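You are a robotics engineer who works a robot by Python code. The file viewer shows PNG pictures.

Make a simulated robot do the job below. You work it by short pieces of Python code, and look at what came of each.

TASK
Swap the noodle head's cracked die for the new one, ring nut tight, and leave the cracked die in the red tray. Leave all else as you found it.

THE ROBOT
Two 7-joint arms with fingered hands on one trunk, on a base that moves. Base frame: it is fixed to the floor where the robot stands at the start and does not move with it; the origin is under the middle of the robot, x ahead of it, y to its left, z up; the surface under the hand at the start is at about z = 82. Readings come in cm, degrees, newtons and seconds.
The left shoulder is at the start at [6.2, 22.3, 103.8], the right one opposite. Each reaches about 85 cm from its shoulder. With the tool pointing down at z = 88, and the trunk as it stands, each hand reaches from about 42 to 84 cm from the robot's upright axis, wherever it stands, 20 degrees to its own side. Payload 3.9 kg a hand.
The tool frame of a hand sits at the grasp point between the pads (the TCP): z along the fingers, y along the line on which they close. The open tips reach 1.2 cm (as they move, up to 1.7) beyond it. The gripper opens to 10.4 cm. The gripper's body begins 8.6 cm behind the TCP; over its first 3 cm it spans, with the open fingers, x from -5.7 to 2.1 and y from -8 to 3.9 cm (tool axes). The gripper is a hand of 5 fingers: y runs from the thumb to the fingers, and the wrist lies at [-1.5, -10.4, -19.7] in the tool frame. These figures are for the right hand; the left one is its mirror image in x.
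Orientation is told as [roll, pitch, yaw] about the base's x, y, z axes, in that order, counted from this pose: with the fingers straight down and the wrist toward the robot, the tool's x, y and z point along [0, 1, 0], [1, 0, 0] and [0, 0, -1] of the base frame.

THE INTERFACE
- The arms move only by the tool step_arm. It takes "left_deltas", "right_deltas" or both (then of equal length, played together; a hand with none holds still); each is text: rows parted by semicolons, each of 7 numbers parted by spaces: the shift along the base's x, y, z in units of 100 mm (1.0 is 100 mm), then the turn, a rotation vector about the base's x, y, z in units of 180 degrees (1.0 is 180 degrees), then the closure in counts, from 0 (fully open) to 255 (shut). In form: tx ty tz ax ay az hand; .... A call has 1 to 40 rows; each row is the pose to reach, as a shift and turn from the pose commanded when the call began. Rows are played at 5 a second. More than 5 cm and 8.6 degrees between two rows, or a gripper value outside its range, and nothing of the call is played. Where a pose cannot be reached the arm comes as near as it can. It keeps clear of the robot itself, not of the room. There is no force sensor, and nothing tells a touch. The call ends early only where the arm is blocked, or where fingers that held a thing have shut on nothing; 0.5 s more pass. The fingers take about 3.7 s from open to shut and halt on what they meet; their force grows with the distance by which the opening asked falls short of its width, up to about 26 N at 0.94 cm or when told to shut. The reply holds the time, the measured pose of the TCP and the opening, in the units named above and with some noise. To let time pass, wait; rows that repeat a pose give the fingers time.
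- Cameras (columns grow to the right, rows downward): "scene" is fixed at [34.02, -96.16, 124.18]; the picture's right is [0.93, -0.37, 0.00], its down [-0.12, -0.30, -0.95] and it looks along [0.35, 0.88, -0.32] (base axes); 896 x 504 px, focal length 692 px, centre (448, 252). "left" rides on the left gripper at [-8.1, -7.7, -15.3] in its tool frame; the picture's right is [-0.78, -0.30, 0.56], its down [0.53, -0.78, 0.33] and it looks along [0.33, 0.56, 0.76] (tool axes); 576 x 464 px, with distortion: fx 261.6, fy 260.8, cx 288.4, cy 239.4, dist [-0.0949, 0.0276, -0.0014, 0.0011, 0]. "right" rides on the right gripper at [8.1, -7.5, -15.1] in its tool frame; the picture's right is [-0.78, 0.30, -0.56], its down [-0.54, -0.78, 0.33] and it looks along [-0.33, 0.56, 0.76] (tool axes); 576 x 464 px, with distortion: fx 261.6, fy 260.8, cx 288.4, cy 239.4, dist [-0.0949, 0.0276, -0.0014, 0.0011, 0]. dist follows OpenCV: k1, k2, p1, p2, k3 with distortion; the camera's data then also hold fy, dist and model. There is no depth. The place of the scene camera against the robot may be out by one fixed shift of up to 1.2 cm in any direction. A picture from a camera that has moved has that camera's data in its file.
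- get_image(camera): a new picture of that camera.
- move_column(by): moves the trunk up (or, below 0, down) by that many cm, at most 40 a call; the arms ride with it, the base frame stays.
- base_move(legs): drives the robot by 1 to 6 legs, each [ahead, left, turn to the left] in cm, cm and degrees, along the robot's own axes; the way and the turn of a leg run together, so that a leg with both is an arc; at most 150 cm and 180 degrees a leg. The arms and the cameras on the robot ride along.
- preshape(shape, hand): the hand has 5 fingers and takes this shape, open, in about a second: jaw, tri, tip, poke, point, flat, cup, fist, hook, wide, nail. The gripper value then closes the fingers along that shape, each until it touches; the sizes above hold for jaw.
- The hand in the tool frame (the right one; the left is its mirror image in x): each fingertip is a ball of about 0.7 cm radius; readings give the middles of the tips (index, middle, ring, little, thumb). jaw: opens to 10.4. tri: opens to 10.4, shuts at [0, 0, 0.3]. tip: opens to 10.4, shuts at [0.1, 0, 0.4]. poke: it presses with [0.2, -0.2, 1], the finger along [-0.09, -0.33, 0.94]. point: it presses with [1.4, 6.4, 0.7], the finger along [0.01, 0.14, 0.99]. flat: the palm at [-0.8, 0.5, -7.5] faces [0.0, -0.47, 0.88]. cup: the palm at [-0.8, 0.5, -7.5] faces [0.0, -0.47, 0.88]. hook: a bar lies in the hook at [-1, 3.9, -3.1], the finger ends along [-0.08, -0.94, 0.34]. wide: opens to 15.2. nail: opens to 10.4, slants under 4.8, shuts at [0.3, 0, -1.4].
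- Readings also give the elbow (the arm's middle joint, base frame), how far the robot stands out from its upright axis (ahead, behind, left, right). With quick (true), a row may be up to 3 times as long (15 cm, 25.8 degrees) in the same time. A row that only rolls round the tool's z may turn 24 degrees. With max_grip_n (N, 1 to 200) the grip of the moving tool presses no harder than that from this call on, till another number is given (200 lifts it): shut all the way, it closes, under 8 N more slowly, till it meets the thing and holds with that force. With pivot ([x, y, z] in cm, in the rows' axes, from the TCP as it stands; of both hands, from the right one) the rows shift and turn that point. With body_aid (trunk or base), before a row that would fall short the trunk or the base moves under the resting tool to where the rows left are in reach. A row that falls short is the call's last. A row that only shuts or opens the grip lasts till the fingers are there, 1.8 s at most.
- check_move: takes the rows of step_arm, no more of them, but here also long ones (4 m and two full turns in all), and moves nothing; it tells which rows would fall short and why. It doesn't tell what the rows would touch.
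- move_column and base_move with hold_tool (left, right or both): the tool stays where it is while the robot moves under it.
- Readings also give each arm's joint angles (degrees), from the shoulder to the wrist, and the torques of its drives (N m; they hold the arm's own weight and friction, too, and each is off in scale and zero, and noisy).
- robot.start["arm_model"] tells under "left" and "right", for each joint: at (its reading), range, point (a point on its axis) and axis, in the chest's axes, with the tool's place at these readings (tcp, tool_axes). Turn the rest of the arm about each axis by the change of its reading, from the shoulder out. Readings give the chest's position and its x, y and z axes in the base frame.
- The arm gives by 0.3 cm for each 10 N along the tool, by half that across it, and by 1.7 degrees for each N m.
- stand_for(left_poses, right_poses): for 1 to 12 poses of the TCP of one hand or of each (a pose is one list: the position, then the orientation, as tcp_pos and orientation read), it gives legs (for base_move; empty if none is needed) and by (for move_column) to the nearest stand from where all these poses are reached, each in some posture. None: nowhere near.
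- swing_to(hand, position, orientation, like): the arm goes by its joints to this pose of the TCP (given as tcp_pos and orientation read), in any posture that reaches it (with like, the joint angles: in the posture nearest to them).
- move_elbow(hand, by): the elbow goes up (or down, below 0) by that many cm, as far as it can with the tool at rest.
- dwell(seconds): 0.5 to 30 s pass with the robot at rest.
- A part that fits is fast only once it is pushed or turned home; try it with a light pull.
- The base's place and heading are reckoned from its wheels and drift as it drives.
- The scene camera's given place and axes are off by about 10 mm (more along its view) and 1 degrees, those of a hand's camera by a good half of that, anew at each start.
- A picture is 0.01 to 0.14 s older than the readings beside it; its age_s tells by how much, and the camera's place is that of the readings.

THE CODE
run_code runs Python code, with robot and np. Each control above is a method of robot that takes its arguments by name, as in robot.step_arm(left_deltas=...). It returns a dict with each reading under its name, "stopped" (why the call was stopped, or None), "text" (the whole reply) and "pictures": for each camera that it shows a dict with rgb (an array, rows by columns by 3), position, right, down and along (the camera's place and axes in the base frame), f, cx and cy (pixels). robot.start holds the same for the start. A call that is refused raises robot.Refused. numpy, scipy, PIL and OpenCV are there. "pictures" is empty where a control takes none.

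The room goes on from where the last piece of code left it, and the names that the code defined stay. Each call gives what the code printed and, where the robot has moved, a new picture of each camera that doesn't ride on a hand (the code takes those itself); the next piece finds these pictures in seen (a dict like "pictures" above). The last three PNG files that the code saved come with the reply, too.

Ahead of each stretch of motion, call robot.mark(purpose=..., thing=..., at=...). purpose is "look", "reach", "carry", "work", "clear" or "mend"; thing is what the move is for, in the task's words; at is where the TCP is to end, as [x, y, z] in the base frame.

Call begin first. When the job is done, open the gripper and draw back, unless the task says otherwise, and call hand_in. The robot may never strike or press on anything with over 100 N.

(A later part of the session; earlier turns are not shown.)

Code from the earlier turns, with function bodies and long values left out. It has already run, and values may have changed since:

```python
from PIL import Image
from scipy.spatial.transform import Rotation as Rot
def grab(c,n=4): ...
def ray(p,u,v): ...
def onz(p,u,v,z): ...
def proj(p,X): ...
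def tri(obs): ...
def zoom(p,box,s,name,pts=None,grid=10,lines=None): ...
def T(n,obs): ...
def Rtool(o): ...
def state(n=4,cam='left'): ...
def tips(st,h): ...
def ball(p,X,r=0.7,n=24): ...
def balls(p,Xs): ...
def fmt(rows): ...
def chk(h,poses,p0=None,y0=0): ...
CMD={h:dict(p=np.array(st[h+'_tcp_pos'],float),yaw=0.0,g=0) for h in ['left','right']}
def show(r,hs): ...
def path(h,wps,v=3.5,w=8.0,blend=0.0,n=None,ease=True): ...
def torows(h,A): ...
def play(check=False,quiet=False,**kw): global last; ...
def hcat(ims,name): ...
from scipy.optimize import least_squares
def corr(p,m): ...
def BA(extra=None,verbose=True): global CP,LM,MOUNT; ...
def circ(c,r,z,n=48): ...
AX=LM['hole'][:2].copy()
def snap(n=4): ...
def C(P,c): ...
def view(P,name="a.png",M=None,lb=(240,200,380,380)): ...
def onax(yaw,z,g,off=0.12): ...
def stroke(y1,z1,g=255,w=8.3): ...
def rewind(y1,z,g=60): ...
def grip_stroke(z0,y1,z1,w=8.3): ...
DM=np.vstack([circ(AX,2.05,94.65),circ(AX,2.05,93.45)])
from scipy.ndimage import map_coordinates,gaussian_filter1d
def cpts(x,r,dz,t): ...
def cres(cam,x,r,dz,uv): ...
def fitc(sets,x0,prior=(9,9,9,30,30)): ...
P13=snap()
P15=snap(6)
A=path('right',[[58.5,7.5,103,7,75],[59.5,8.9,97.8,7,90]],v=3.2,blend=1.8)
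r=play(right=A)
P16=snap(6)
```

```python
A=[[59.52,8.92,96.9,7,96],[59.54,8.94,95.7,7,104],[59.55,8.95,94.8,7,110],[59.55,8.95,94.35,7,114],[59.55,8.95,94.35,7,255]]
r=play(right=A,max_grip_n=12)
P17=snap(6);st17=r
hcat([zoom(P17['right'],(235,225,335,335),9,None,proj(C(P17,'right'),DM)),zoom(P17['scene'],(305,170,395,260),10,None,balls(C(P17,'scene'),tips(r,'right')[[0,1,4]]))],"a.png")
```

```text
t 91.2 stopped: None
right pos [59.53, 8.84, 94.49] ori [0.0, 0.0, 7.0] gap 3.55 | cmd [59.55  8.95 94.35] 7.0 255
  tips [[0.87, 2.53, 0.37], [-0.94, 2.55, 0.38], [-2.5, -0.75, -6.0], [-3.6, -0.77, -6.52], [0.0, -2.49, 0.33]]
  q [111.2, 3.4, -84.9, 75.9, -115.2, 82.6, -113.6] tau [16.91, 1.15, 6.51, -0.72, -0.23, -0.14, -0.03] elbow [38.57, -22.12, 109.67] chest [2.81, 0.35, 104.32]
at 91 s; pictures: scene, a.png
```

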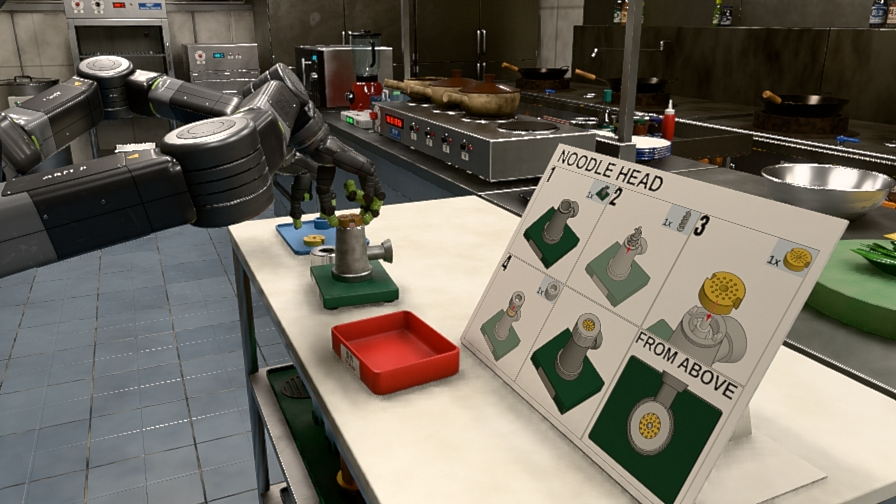

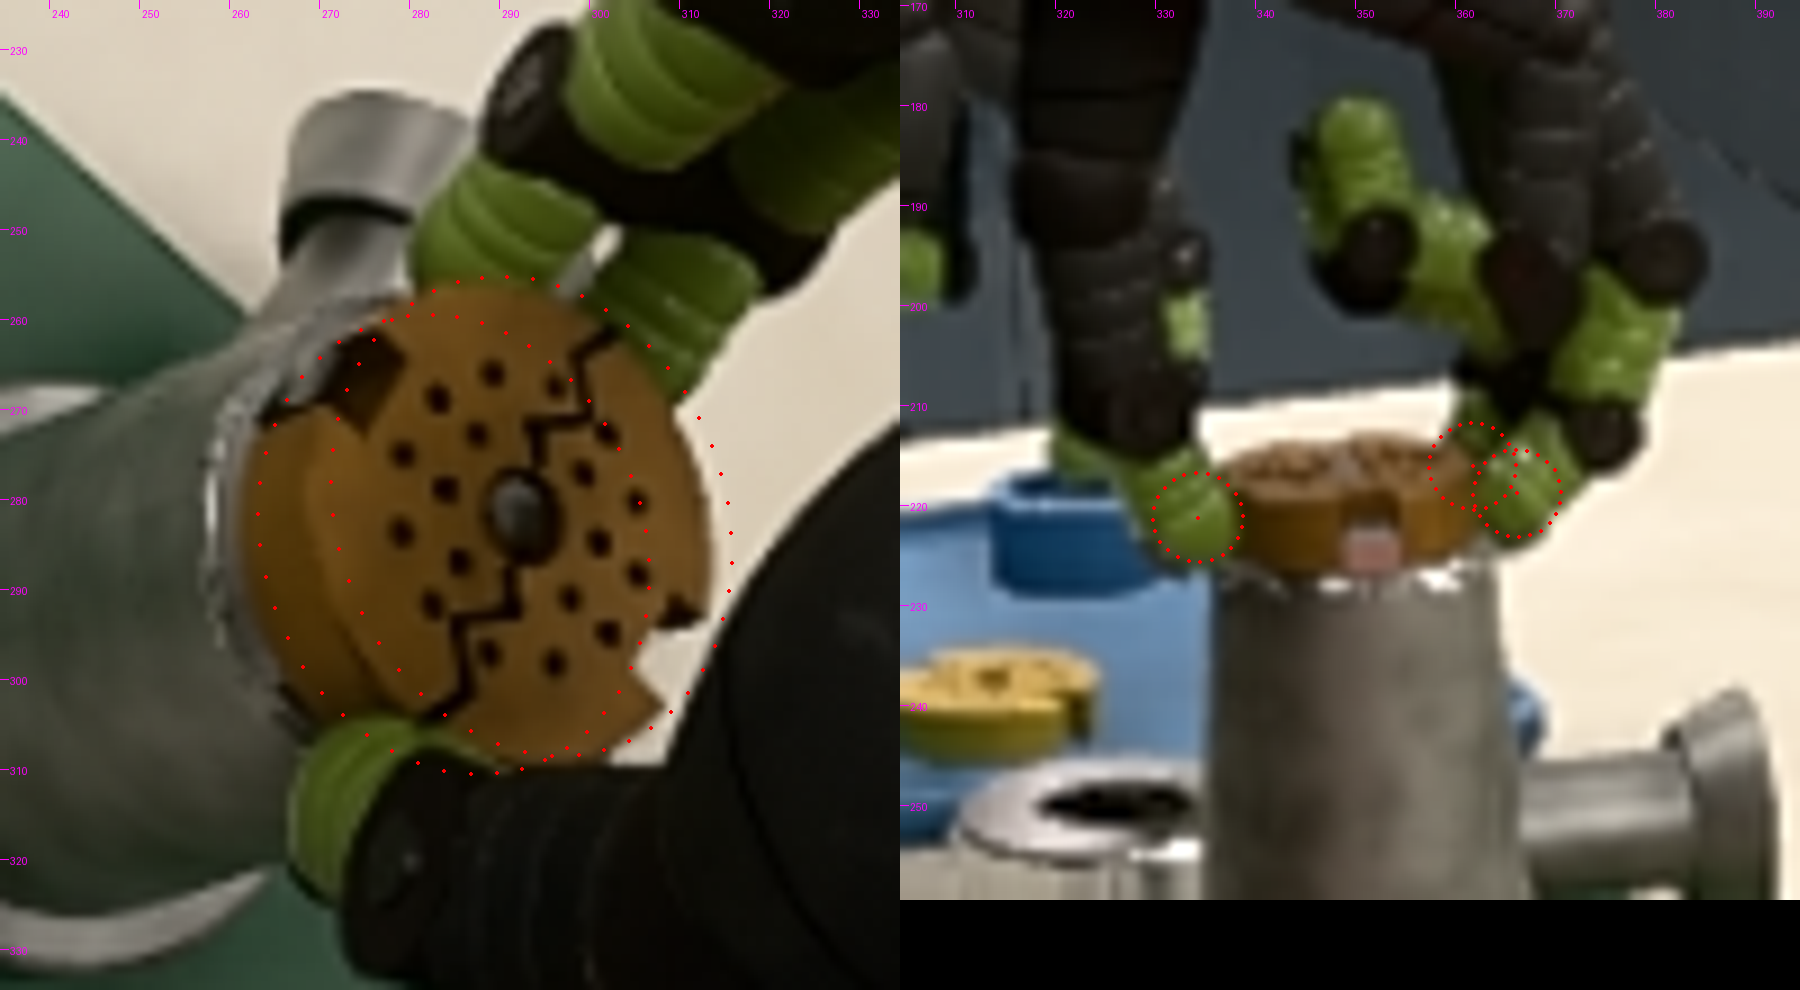

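```python
robot.mark(purpose="carry",thing="cracked die",at=[58.3,-17.7,83.6])
A=[[59.55,8.97,z,7,255] for z in(94.65,95.05,95.5,96.1,96.9,97.7)]
r=play(right=A)
P18=snap(6);st18=r
hcat([zoom(P18['right'],(215,225,335,335),8,None),zoom(P18['scene'],(305,170,395,260),10,None)],"a.png")
```

```text
t 92.7 stopped: None
right pos [59.35, 8.85, 97.97] ori [0.0, 0.1, 7.1] gap 3.61 | cmd [59.55  8.97 97.7 ] 7.0 255
  tips [[0.87, 2.53, 0.37], [-0.94, 2.55, 0.38], [-2.5, -0.37, -6.61], [-3.64, -0.47, -7.08], [-0.03, -2.55, 0.33]]
  q [114.4, 2.5, -82.9, 73.2, -112.4, 84.6, -116.2] tau [17.52, 2.36, 6.48, -1.85, -0.69, -0.33, -0.05] elbow [38.28, -21.77, 111.43] chest [2.77, 0.36, 104.33]
at 93 s; pictures: scene, a.png
```

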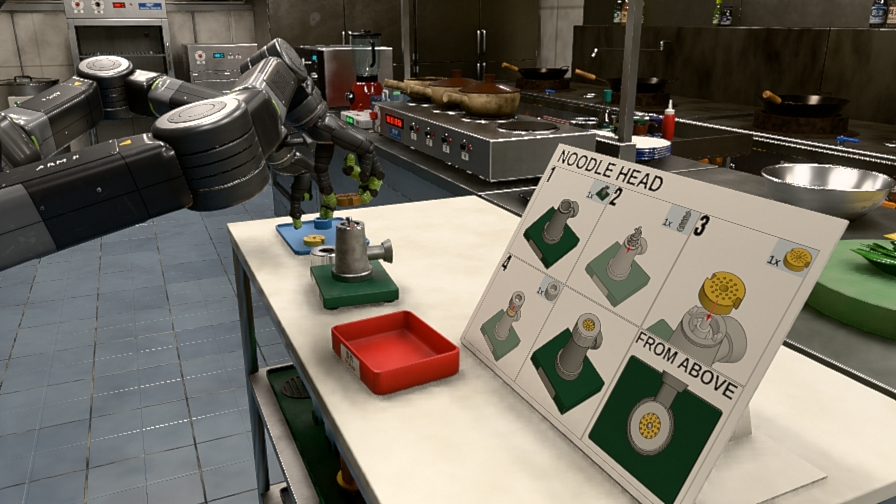

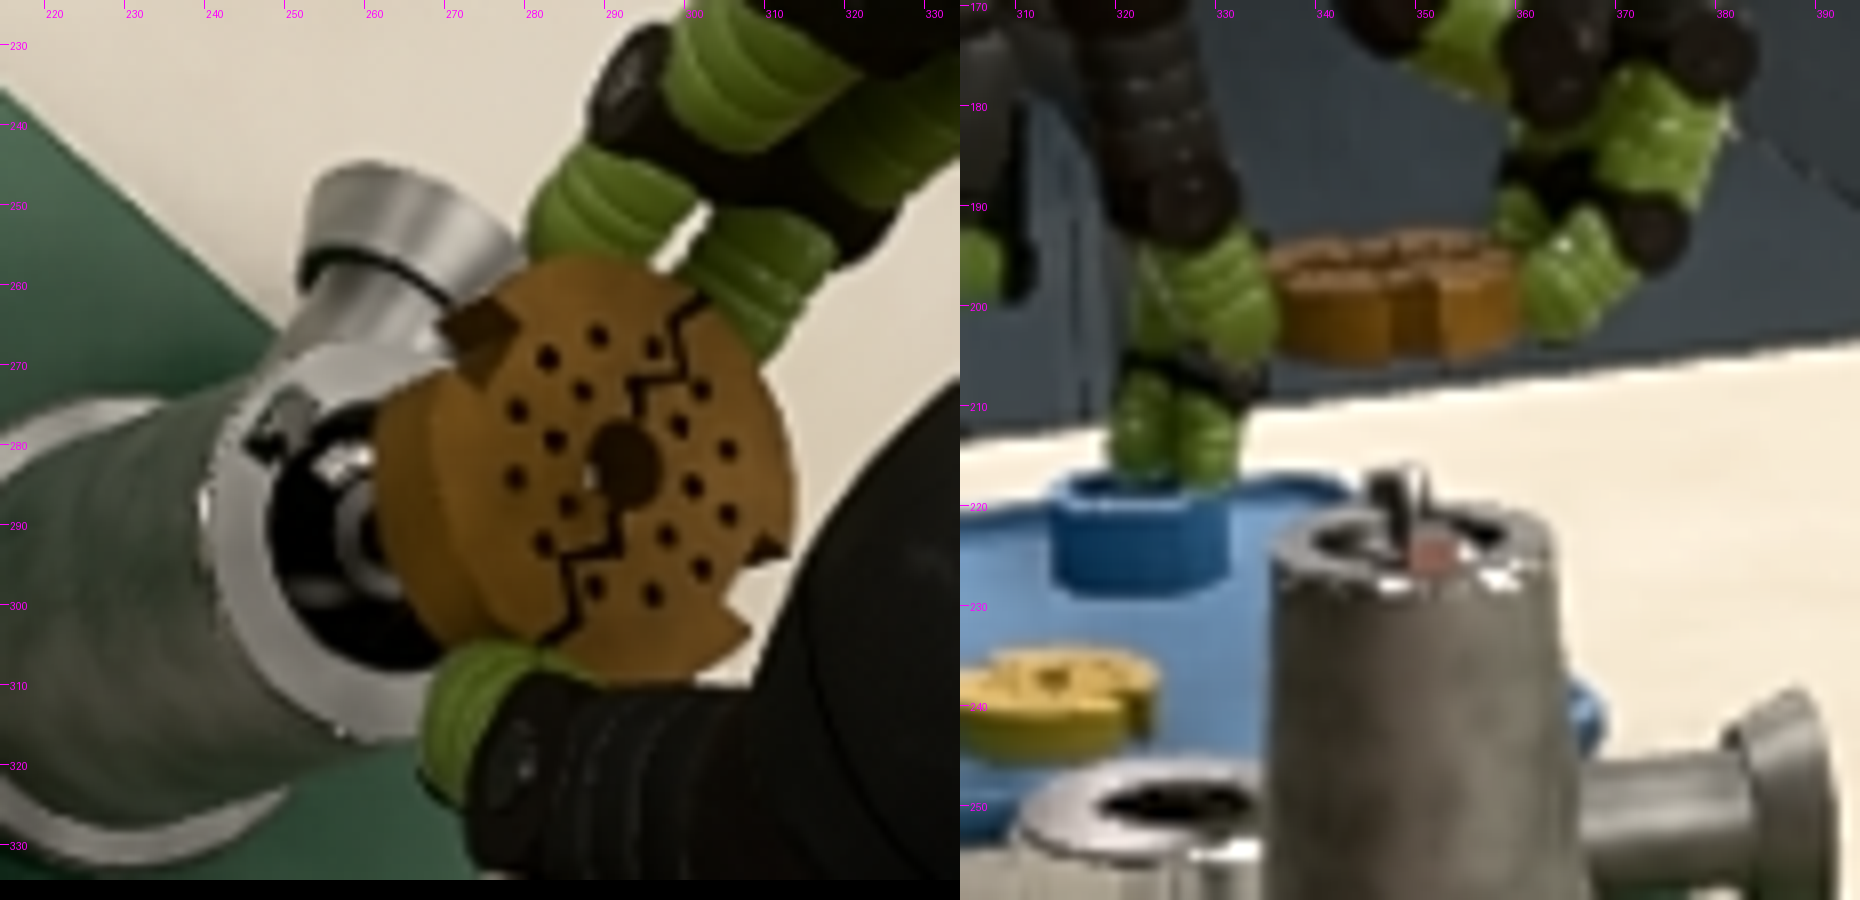

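```python
A=path('right',[[59.2,2,98.3,7,255],[58.3,-17.6,93,7,255],[58.3,-17.6,84.0,7,255]],v=3.2,blend=1.8)
play(check=True,right=A)
r=play(right=A)
P19=snap(4);st19=r
hcat([zoom(P19['right'],(150,130,420,400),3,None,grid=20),zoom(P19['scene'],(320,280,470,400),6,None)],"a.png")
```

```text
every row is in reach
right fingertips at the last pose, as now bent (base frame): [[60.6, -16.5, 83.8], [60.8, -18.3, 83.8], [58.1, -20.2, 90.8], [58.2, -21.4, 91.3], [55.7, -18.0, 83.9]]
t 96.5 stopped: None
right pos [58.29, -17.78, 84.08] ori [0.1, 0.1, 7.0] gap 3.59 | cmd [ 58.3 -17.6  84. ] 7.0 255
  tips [[0.87, 2.53, 0.37], [-0.94, 2.55, 0.38], [-2.5, -0.37, -6.61], [-3.64, -0.47, -7.08], [0.04, -2.48, 0.37]]
  q [98.1, 47.3, -86.0, 105.1, -121.0, 69.6, -124.5] tau [15.37, 0.56, 7.46, -0.32, -0.66, -0.51, -0.02] elbow [29.89, -44.75, 102.77] chest [2.64, 0.09, 104.19]
at 97 s; pictures: scene, a.png
```

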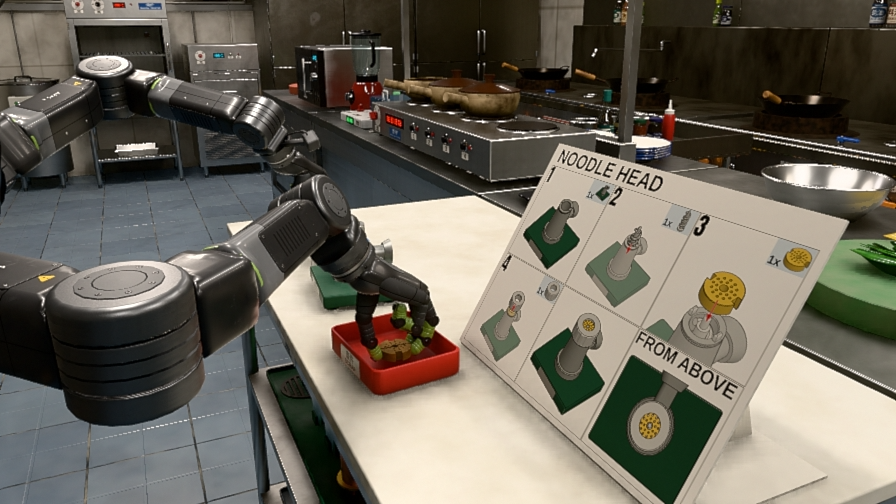

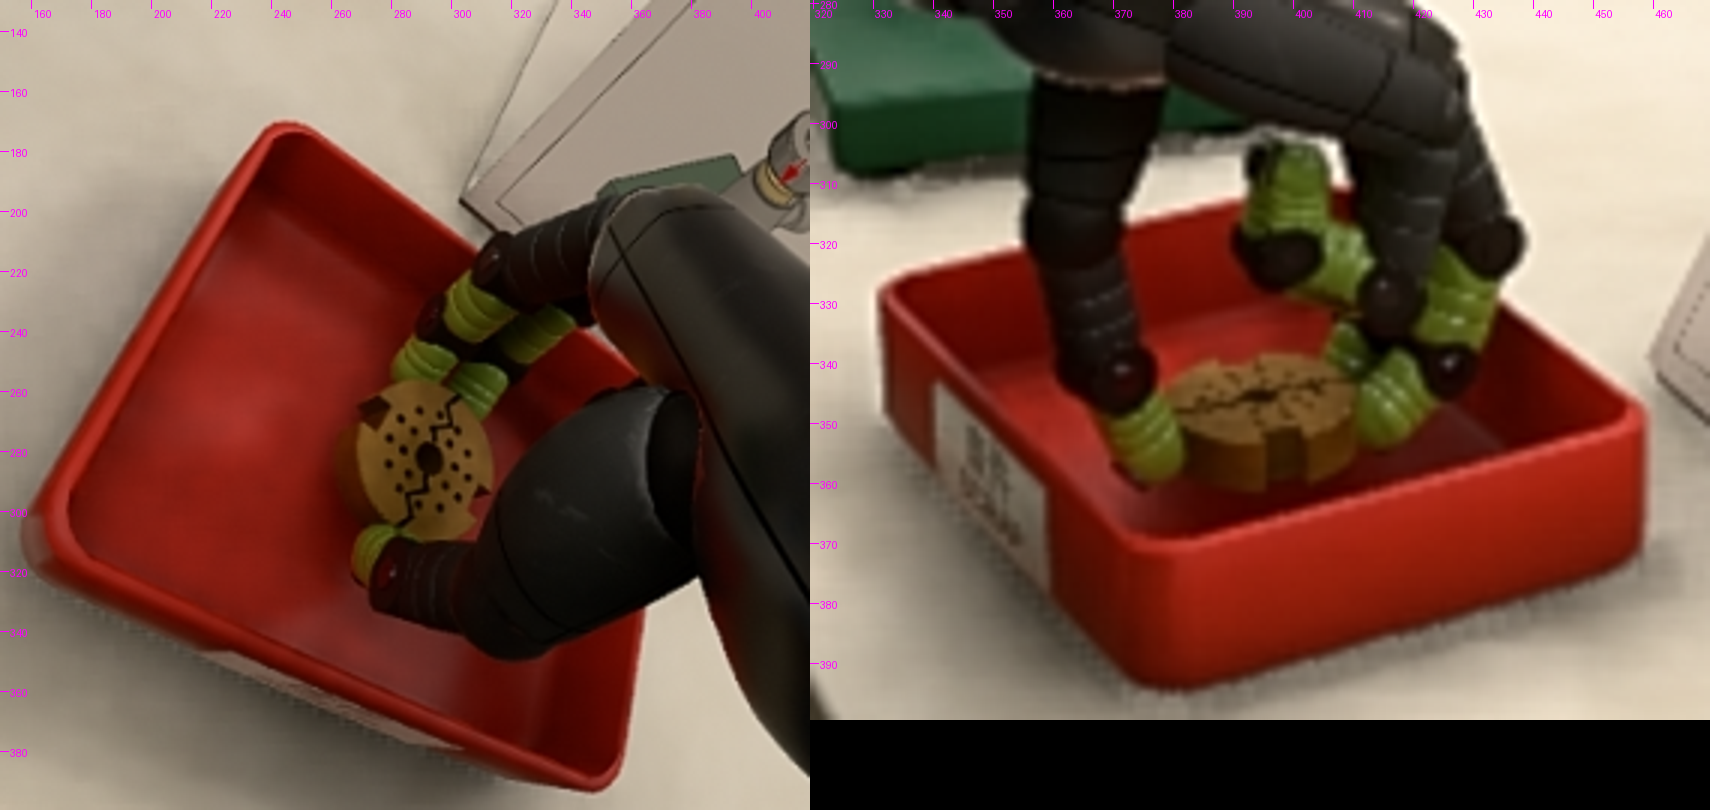

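```python
def camat(c,P,s,p,yaw):
    q=C(P,c);Ra=Rtool(s[c+'_orientation']);Rb=Rtool([0,0,yaw]);D=Rb@Ra.T
    o=dict(q);o['position']=np.array(p)+D@(q['position']-np.array(s[c+'_tcp_pos']))
    for k in('right','down','along'):o[k]=D@q[k]
    return o
for p,y in[([46,-13,100],15),([47,-13,100],25),([47,-14,98],25)]:
    q=camat('right',P19,st19,p,y);print(p,y,q['position'],proj(q,[*AX,94.5]))
r=play(right=[[58.3,-17.6,83.55,7,255],[58.3,-17.6,83.25,7,255]])
```

```text
[46, -13, 100] 15 [ 35.5   -6.83 115.99] [[193.2   75.01]]
[47, -13, 100] 25 [ 35.59  -8.75 115.99] [[223.14  86.34]]
[47, -14, 98] 25 [ 35.59  -9.75 113.99] [[224.71  66.39]]
t 97.1 stopped: None
right pos [58.21, -17.63, 83.55] ori [0.1, 0.0, 7.1] gap 3.51 | cmd [ 58.3  -17.6   83.25] 7.0 255
  tips [[0.87, 2.53, 0.37], [-0.94, 2.55, 0.38], [-2.5, -0.37, -6.61], [-3.64, -0.47, -7.08], [0.13, -2.59, 0.32]]
  q [97.6, 47.3, -86.2, 105.2, -121.7, 69.2, -124.0] tau [13.4, 1.36, 6.83, -0.83, -0.5, -0.43, -0.07] elbow [29.98, -44.99, 102.72] chest [2.63, 0.09, 104.2]
at 97 s; pictures: scene
```

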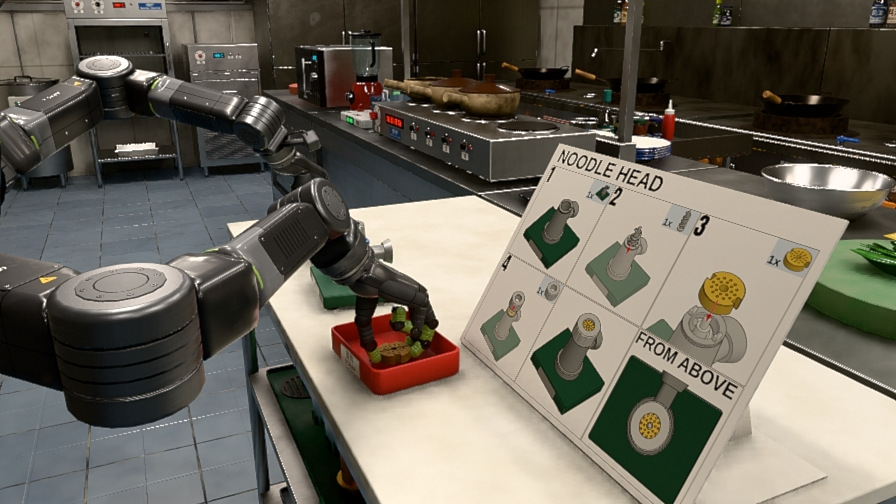

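```python
robot.mark(purpose="clear",thing="cracked die",at=[45,-12,97])
CMD['right']['g']=120
A=np.vstack([[58.3,-17.6,83.25,7,120],path('right',[[58.3,-17.6,90,7,120],[45,-12,97,20,120]],v=2.8,blend=1.3)])
play(check=True,right=A)
r=play(right=A)
P20=snap(8);st20=r
Image.fromarray(np.hstack([P20["left"]["rgb"],P20["right"]["rgb"]])).resize((1728,696),Image.LANCZOS).save("b.png")
u,v=proj(C(P20,'right'),[*AX,94])[0].astype(int)
hcat([zoom(P20['right'],(u-30,v-30,u+30,v+30),14,None),zoom(P20['scene'],(320,195,380,255),14,None)],"a.png")
```

```text
every row is in reach
right fingertips at the last pose, as now bent (base frame): [[47.0, -10.4, 96.8], [47.6, -12.1, 96.8], [45.4, -14.6, 103.8], [45.7, -15.8, 104.3], [42.5, -12.9, 96.9]]
t 100.8 stopped: None
right pos [44.93, -12.17, 97.24] ori [-0.1, 0.1, 19.8] gap 5.38 | cmd [ 45. -12.  97.] 20.000000000000007 120
  tips [[0.82, 3.43, 0.38], [-0.92, 3.39, 0.45], [-2.53, -0.72, -5.63], [-3.62, -0.8, -6.21], [-0.02, -3.5, 0.31]]
  q [112.4, 48.8, -75.2, 125.6, -101.2, 85.0, -122.1] tau [11.35, -1.22, 6.16, -2.92, -0.56, -0.39, -0.06] elbow [28.57, -45.82, 109.24] chest [2.54, 0.06, 104.54]
at 101 s; pictures: scene, b.png, a.png
```

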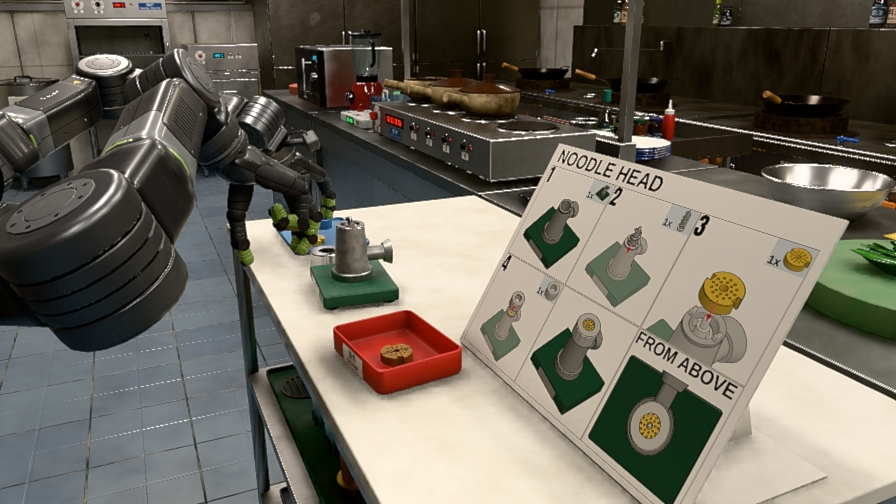

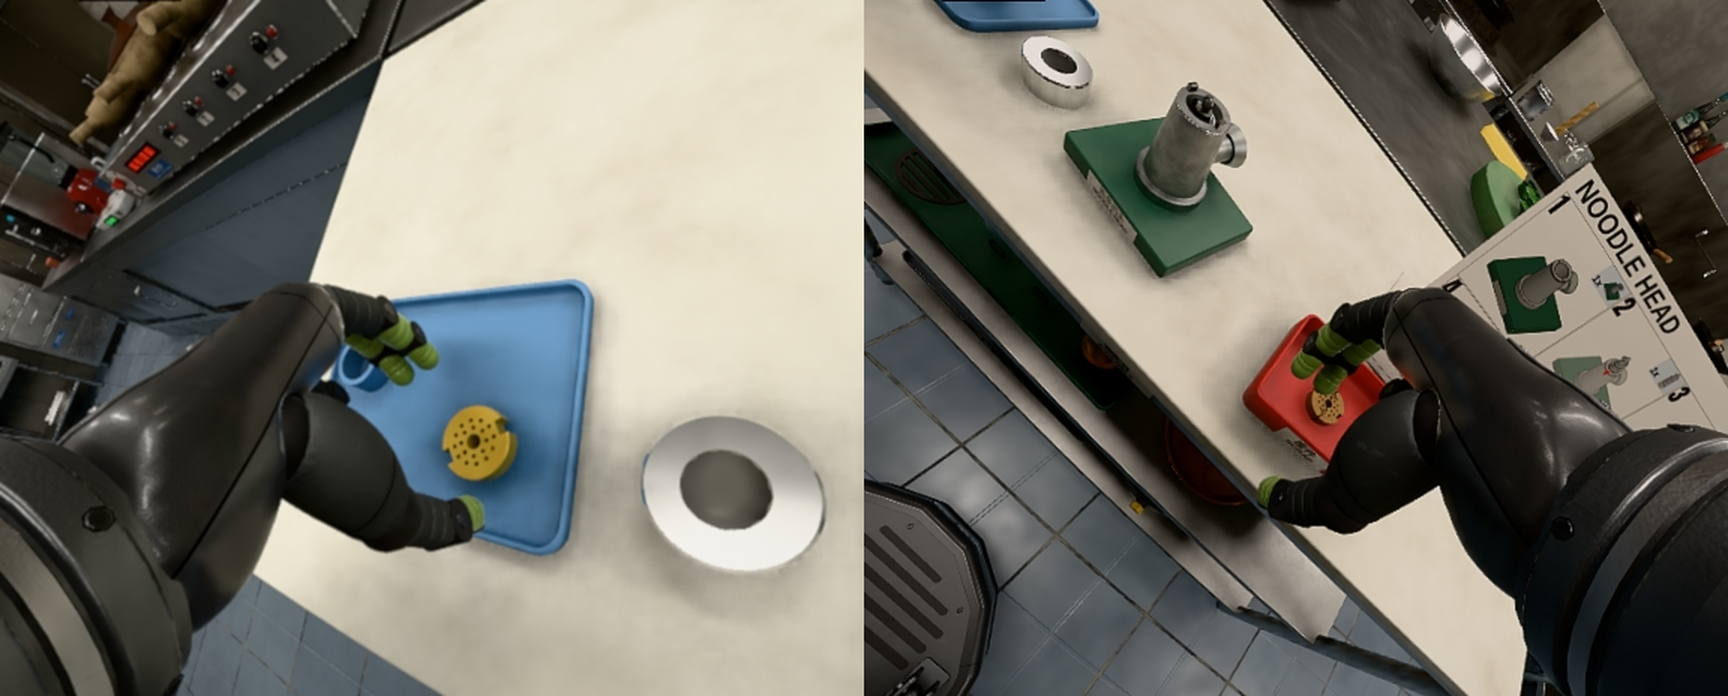

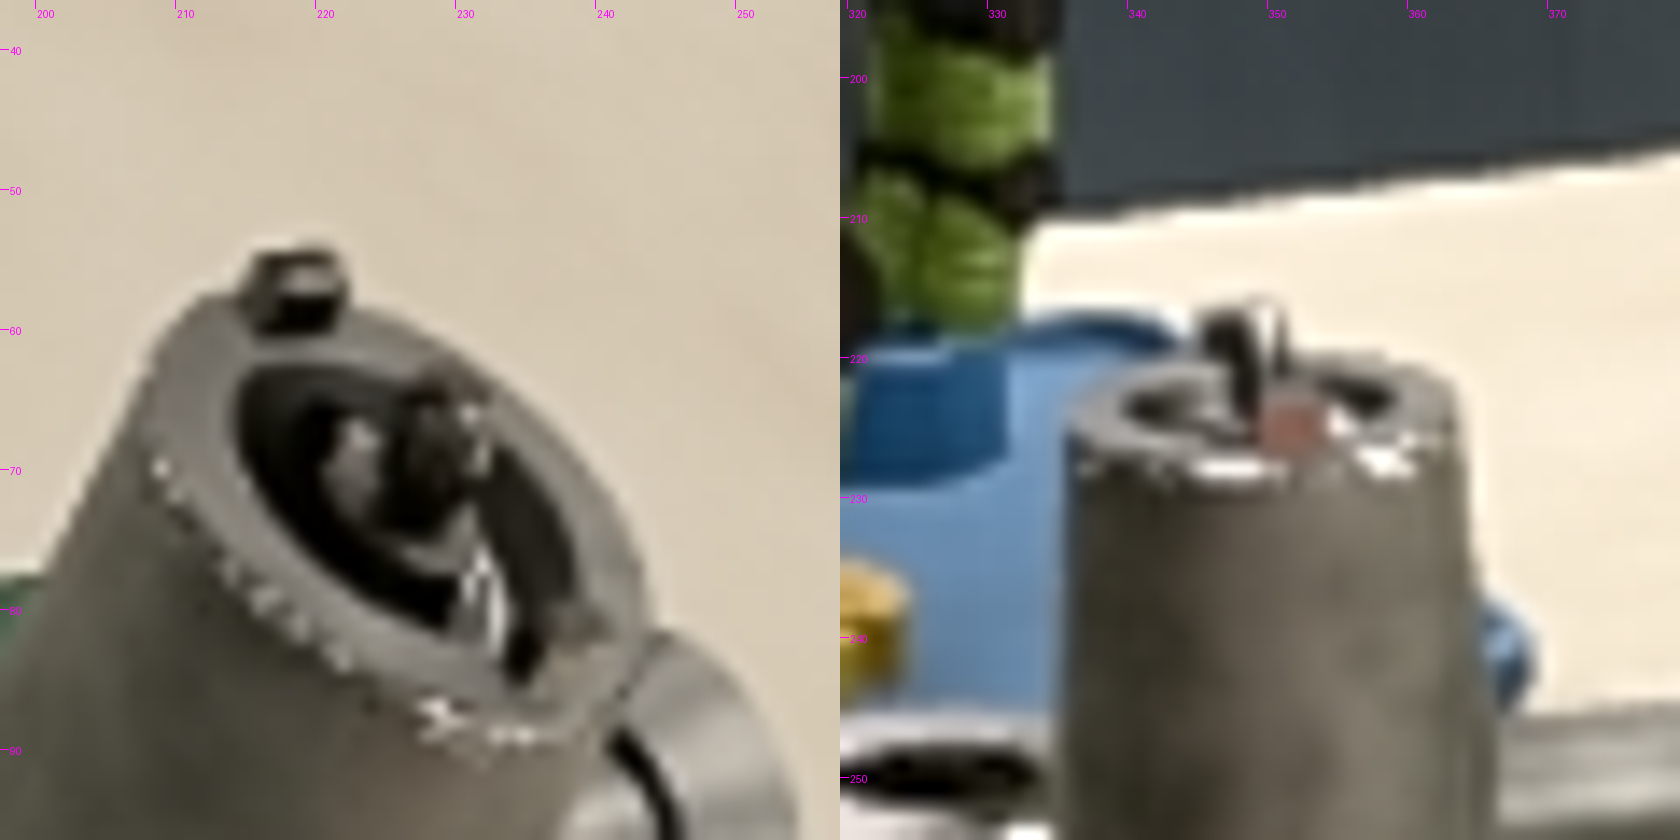

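```python
def blob(p,u,v,rad=2.4):
    g=p['rgb'].astype(float)[...,:2].mean(2)
    for it in range(6):
        yy,xx=np.mgrid[-rad:rad+.01:.2,-rad:rad+.01:.2];m=xx**2+yy**2<=rad**2
        val=map_coordinates(g,[v+yy,u+xx],order=1)
        w=np.clip(np.percentile(val[m],65)-val,0,None)*m
        u+= (w*xx).sum()/w.sum(); v+=(w*yy).sum()/w.sum()
    return u,v
outer=[(325.8,284),(329,290.7),(328.3,298.5),(324,305.3),(317.6,308.8),(310.8,308.3),(305.4,304),(303,297.3),(303.8,289.8),(307.5,283.4),(313.7,280),(320.4,280)]
inner=[(321.5,286.8),(324.1,293.1),(321.8,300.2),(315.7,303.6),(309.8,301.2),(307.3,294.8),(309.6,288.1),(315.4,284.7)]
c15=C(P15,'left')
O=np.array([onz(c15,*blob(P15['left'],*q),83.6) for q in outer]);I=np.array([onz(c15,*blob(P15['left'],*q),83.6) for q in inner])
for Q,n in((O,12),(I,8)):
    c=Q.mean(0);d=Q-c;a=np.degrees(np.arctan2(d[:,1],d[:,0]))
    print(c,np.hypot(d[:,0],d[:,1]),(a+np.arange(n)*360/n+180)%360-180-180/n)
uv=proj(c15,O.mean(0))[0];print(uv)
print(tri([(c15,*uv),(CP['L0'],302,289.5),(CP['S0'],313.7,237.2)]))
print('notch',[onz(c15,u,v,83.6) for u,v in[(329.7,281),(333.7,289.5),(298.7,298.5),(302.2,306.7)]])
print('hole',np.linalg.norm(onz(c15,316,289.2,83.6)-onz(c15,315.3,299.2,83.6)),'dia',np.linalg.norm(onz(c15,318.5,269.7,83.6)-onz(c15,315,319.8,83.6)))
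```

```text
[58.48 35.34 83.6 ] [1.24 1.25 1.26 1.25 1.24 1.25 1.25 1.24 1.24 1.26 1.25 1.25] [-52.32 -52.4  -51.96 -52.53 -52.4  -52.18 -52.43 -52.1  -52.32 -52.32 -52.36 -52.66]
[58.48 35.34 83.6 ] [0.79 0.8  0.8  0.8  0.79 0.8  0.8  0.8 ] [-53.52 -51.96 -52.19 -52.63 -52.82 -52.41 -52.18 -52.03]
[315.72 294.3 ]
(array([58.63, 35.38, 83.6 ]), [np.float64(0.15033348898165186), np.float64(0.06182987792485265), np.float64(0.14352950361314581)])
notch [array([59.78, 34.31, 83.6 ]), array([59.14, 33.8 , 83.6 ]), array([57.83, 36.9 , 83.6 ]), array([57.22, 36.37, 83.6 ])]
hole 0.8430411698947061 dia 4.213297328672942
at 101 s; pictures: none, as the robot has not moved
```

```python
ao=np.radians(15-30*np.arange(12));ai=np.radians(22.5-45*np.arange(8))
HOLES=np.vstack([np.c_[1.25*np.cos(ao),1.25*np.sin(ao),0*ao],np.c_[.8*np.cos(ai),.8*np.sin(ai),0*ai]])
def dieT(x,Q): return x[:3]+Q@(Rot.from_rotvec(np.radians([x[3],x[4],0]))*Rot.from_euler('z',x[5],degrees=True)).as_matrix().T
def fitdie(p,cam,x0,prior=(9,9,9,30,30,30),uv=None):
    x=np.array(x0,float)
    for it in range(2):
        if it or uv is None: uv=proj(cam,dieT(x,HOLES))
        uv=np.array([blob(p,*q) for q in uv])
        s=least_squares(lambda y:np.r_[((proj(cam,dieT(y,HOLES))-uv)/.12).ravel(),(y-x0)/np.array(prior)],x,loss='soft_l1');x=s.x
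    return x,np.sqrt(np.diag(np.linalg.inv(s.jac.T@s.jac))),np.std(s.fun[:40])*.12,uv
print(fitdie(P20['left'],C(P20,'left'),[58.48,35.34,83.6,0,0,-52.3],(9,9,.02,.1,.1,30))[:3],st20['left_tcp_pos'])
robot.mark(purpose="reach",thing="new die",at=[58.5,35.35,83.55])
A=[[58.67,35.47,86.7,37.8,95],[58.63,35.44,85.4,37.7,102],[58.6,35.42,84.2,37.7,108],[58.6,35.42,83.55,37.7,112],[58.6,35.42,83.55,37.7,255]]
r=play(left=A,max_grip_n=12)
P21=snap(6);st21=r
zoom(P21['left'],(240,225,340,335),10,"a.png",proj(C(P21,'left'),dieT(np.array([58.48,35.34,83.6,0,0,-52.3]),HOLES)))
```

```text
(array([ 58.49,  35.34,  83.59,  -0.01,  -0.  , -52.36]), array([0.  , 0.01, 0.02, 0.1 , 0.1 , 0.15]), np.float64(0.06989144121479982)) [58.58, 35.41, 87.42]
t 103.7 stopped: None
left pos [58.52, 35.27, 83.7] ori [0.1, -0.1, 38.0] gap 3.61 | cmd [58.6  35.42 83.55] 37.7 255
  tips [[-0.88, 2.38, 0.46], [0.95, 2.4, 0.36], [2.5, -0.71, -6.1], [3.63, -0.75, -6.66], [0.01, -2.59, 0.35]]
  q [124.6, 53.4, -123.6, 100.2, 63.1, -70.8, 90.9] tau [13.28, -3.08, 6.79, -1.23, -0.73, -0.01, 0.09] elbow [25.88, 47.74, 111.4] chest [2.57, 0.07, 104.54]
at 104 s; pictures: scene, a.png
```

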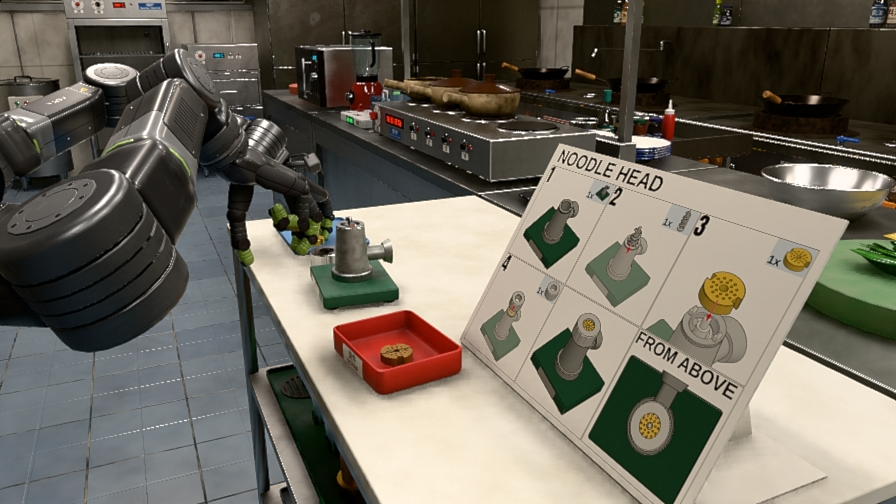

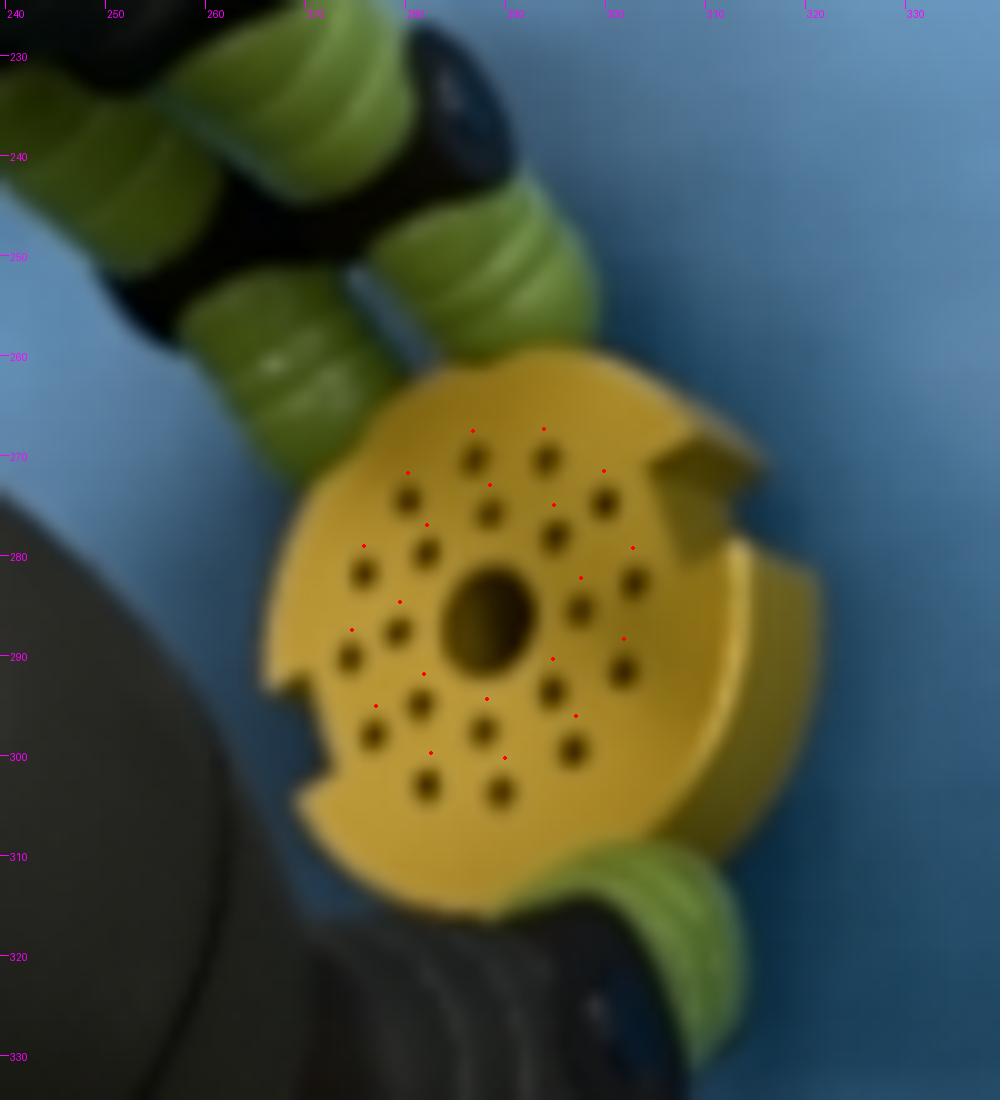

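```python
c21=C(P21,'left');x0=np.array([58.48,35.34,83.6,0,0,-52.3])
x,sd,e,UV21=fitdie(P21['left'],c21,x0,uv=proj(c21,dieT(x0,HOLES))+[0,3.1]);print(x,sd,e)
robot.mark(purpose="carry",thing="new die",at=[59.55,8.9,94.75])
A=path('left',[[58.6,35.42,88,37.7,255],[59.2,19,99.5,10,255],[59.7,8.92,99.0,-3.3,255],[59.7,8.92,97.0,-3.3,255]],v=2.4,blend=1.3)
r=play(left=A)
P22=snap(8);st22=r
c22=C(P22,'left')
x,sd,e,UV22=fitdie(P22['left'],c22,np.array([59.5,8.9,96.9,0,0,-93.3]),uv=UV21);print(x,sd,e)
BAR=np.vstack([circ(AX,2.15,93.45,36),circ(AX,1.5,93.45,24)])
def view3(P,x=None,name="a.png",M=BAR):
    if x is not None: M=np.vstack([M,dieT(x,circ([0,0],2.1,-1.2,36)),dieT(x,HOLES)])
    f=lambda c:None if M is None else proj(C(P,c),M)
    hcat([zoom(P['left'],(258,248,348,338),7,None,f('left')),zoom(P['scene'],(322,185,378,241),11,None,f('scene')),zoom(P['right'],(198,30,268,100),9,None,f('right'))],name)
view3(P22,x);view3(P22,None,"b.png",None)
```

```text
[ 58.25  35.23  83.67  -0.1    0.48 -53.01] [0.   0.03 0.04 0.36 0.38 0.19] 0.08793332476769146
t 108.2 stopped: None
left pos [59.77, 8.94, 97.19] ori [-0.1, 0.0, -3.0] gap 3.48 | cmd [59.7   8.92 97.  ] -3.3000000000000003 255
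  tips [[-0.83, 2.28, 0.4], [0.95, 2.4, 0.36], [2.55, -0.37, -6.65], [3.72, -0.59, -7.1], [-0.04, -2.79, 0.26]]
  q [130.5, 28.5, -107.9, 93.1, 82.9, -67.6, 64.4] tau [15.14, -0.55, 6.47, -2.71, -0.71, 0.44, 0.03] elbow [32.41, 36.11, 118.37] chest [2.53, -0.17, 104.46]
[ 59.68   9.03  97.09  -0.88   0.26 -93.24] [0.02 0.02 0.04 0.36 0.36 0.15] 0.0709844751610211
at 108 s; pictures: scene, a.png, b.png
```

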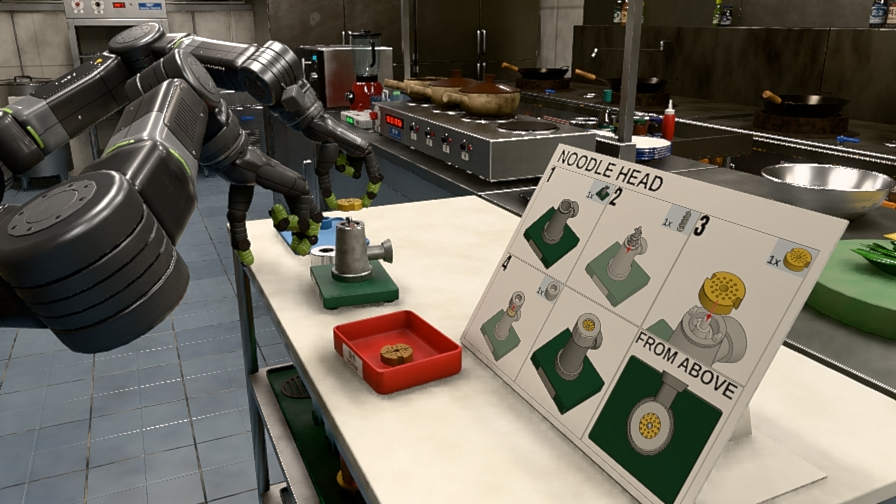

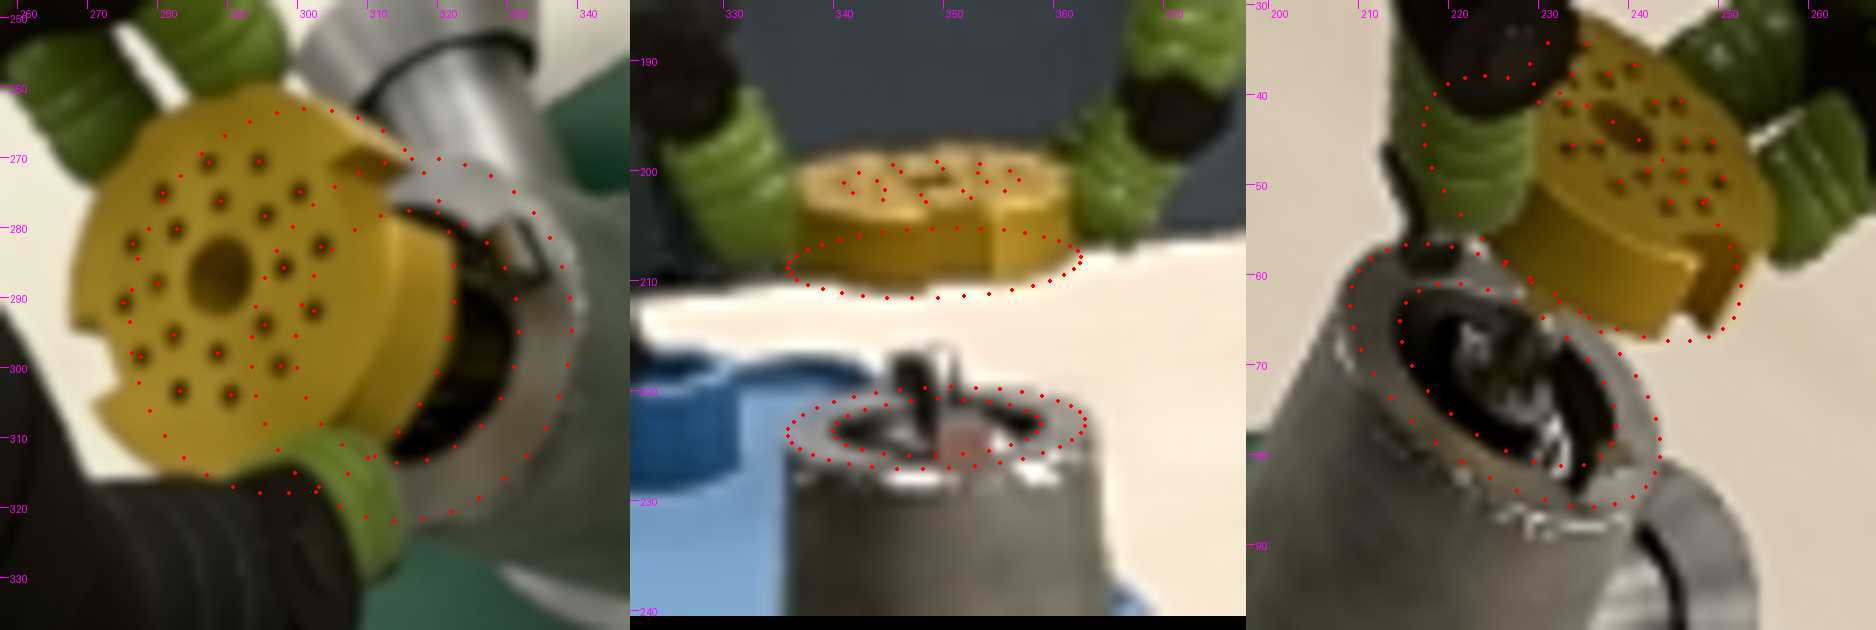

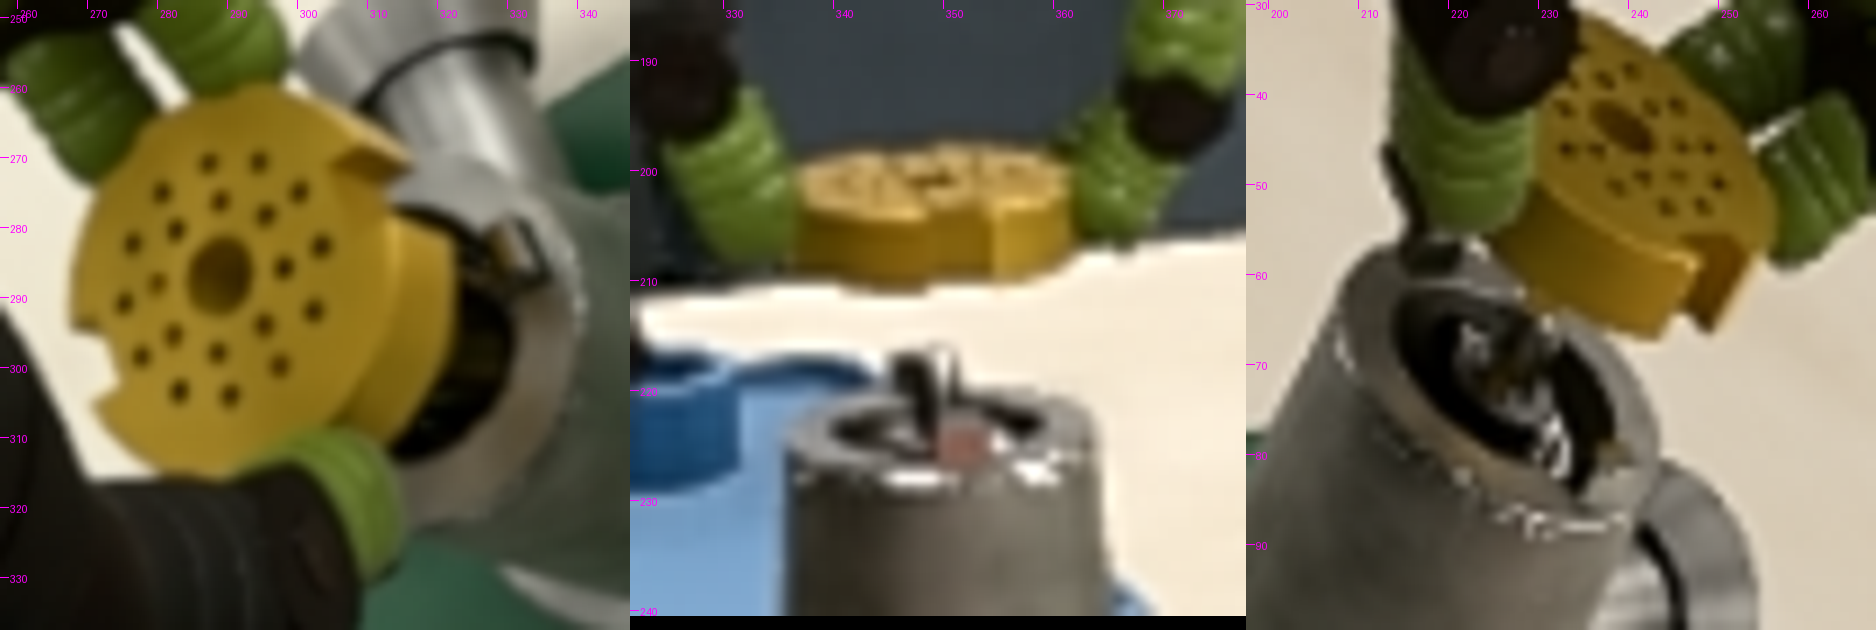

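```python
def edges(p,cam,x,r,dz,angs,sign=1,w=2.0,ch=None,minc=4):
    g=p['rgb'].astype(float);g=g.mean(2) if ch is None else g@np.array(ch,float)
    t=np.radians(np.array(angs,float));q=proj(cam,cpts(x,r,dz,t));q2=proj(cam,cpts(x,r,dz,t+.01));qo=proj(cam,cpts(x,r+.1,dz,t))
    out=[];s=np.arange(-w-1,w+1.01,.1)
    for a,b,c in zip(q,q2,qo):
        d=(b-a)/np.linalg.norm(b-a);n=np.array([d[1],-d[0]]);n*=np.sign(n@(c-a))
        v=np.mean([map_coordinates(g,[a[1]+s*n[1]+k*d[1],a[0]+s*n[0]+k*d[0]],order=1) for k in(-.7,0,.7)],0)
        dv=gaussian_filter1d(v,5,order=1)*10;dv=np.abs(dv) if sign==0 else dv*sign
        i=10+np.argmax(dv[10:-10])
        if 10<i<len(s)-11 and dv[i]>minc: out.append(a+s[i]*n)
    return np.array(out)
def rel(P,UVl,show_=True,la=range(-175,-115,6),lb=range(-70,-10,6)):
    cl,cr=C(P,'left'),C(P,'right')
    x,sd,e,uvl=fitdie(P['left'],cl,np.array([*last['left_tcp_pos'],0,0,-93.3]),uv=UVl)
    xb=np.array([*AX,93.45,0,0])
    el=edges(P['left'],cl,xb,1.5,0,list(la)+list(lb));er=edges(P['right'],cr,xb,1.5,0,list(range(110,245,7))+list(range(-65,-15,7)))
    q=proj(cr,dieT(x,HOLES));ur=np.array([blob(P['right'],*a,1.8) for a in q]);d=ur-q;ok=np.linalg.norm(d-np.median(d,0),axis=1)<.3
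    def f(y):
        xd=y[:6];b=np.r_[y[6:9],0,0];o=y[9:11]
        return np.r_[((proj(cl,dieT(xd,HOLES))-uvl)/.12).ravel(),((proj(cr,dieT(xd,HOLES))+o-ur)[ok]/.15).ravel(),cres(cl,b,y[11],0,el)/.25,cres(cr,b,y[11],0,er-o)/.25,(y[8]-93.45)/.06,(y[11]-1.5)/.03,o/2]
    s=least_squares(f,np.r_[x,xb[:3],0,0,1.5],loss='soft_l1');y=s.x
    print('die',y[:6],'bore',y[6:9],'r',y[11],'off',y[9:11],'n',len(el),len(er),ok.sum(),'rms',np.std(s.fun))
    print('die-bore',np.round(y[:3]-y[6:9],3).tolist())
    if show_: hcat([zoom(P['left'],(258,248,348,338),9,None,np.vstack([el,uvl])),zoom(P['right'],(198,30,268,100),11,None,np.vstack([er,ur[ok]]))],"c.png")
    return y
y=rel(P22,UV22)
print('lug',[onz(c22,u,v,93.45) for u,v in[(331.5,278.3),(336.5,287)]])
```

```text
die [ 59.67   9.03  97.09  -0.87   0.17 -93.28] bore [59.62  8.96 93.44] r 1.5460473540622408 off [-0.5   0.61] n 19 28 13 rms 0.6755176710839239
die-bore [0.052, 0.074, 3.65]
lug [array([60.02,  6.97, 93.45]), array([59.16,  6.94, 93.45])]
at 108 s; pictures: c.png
```

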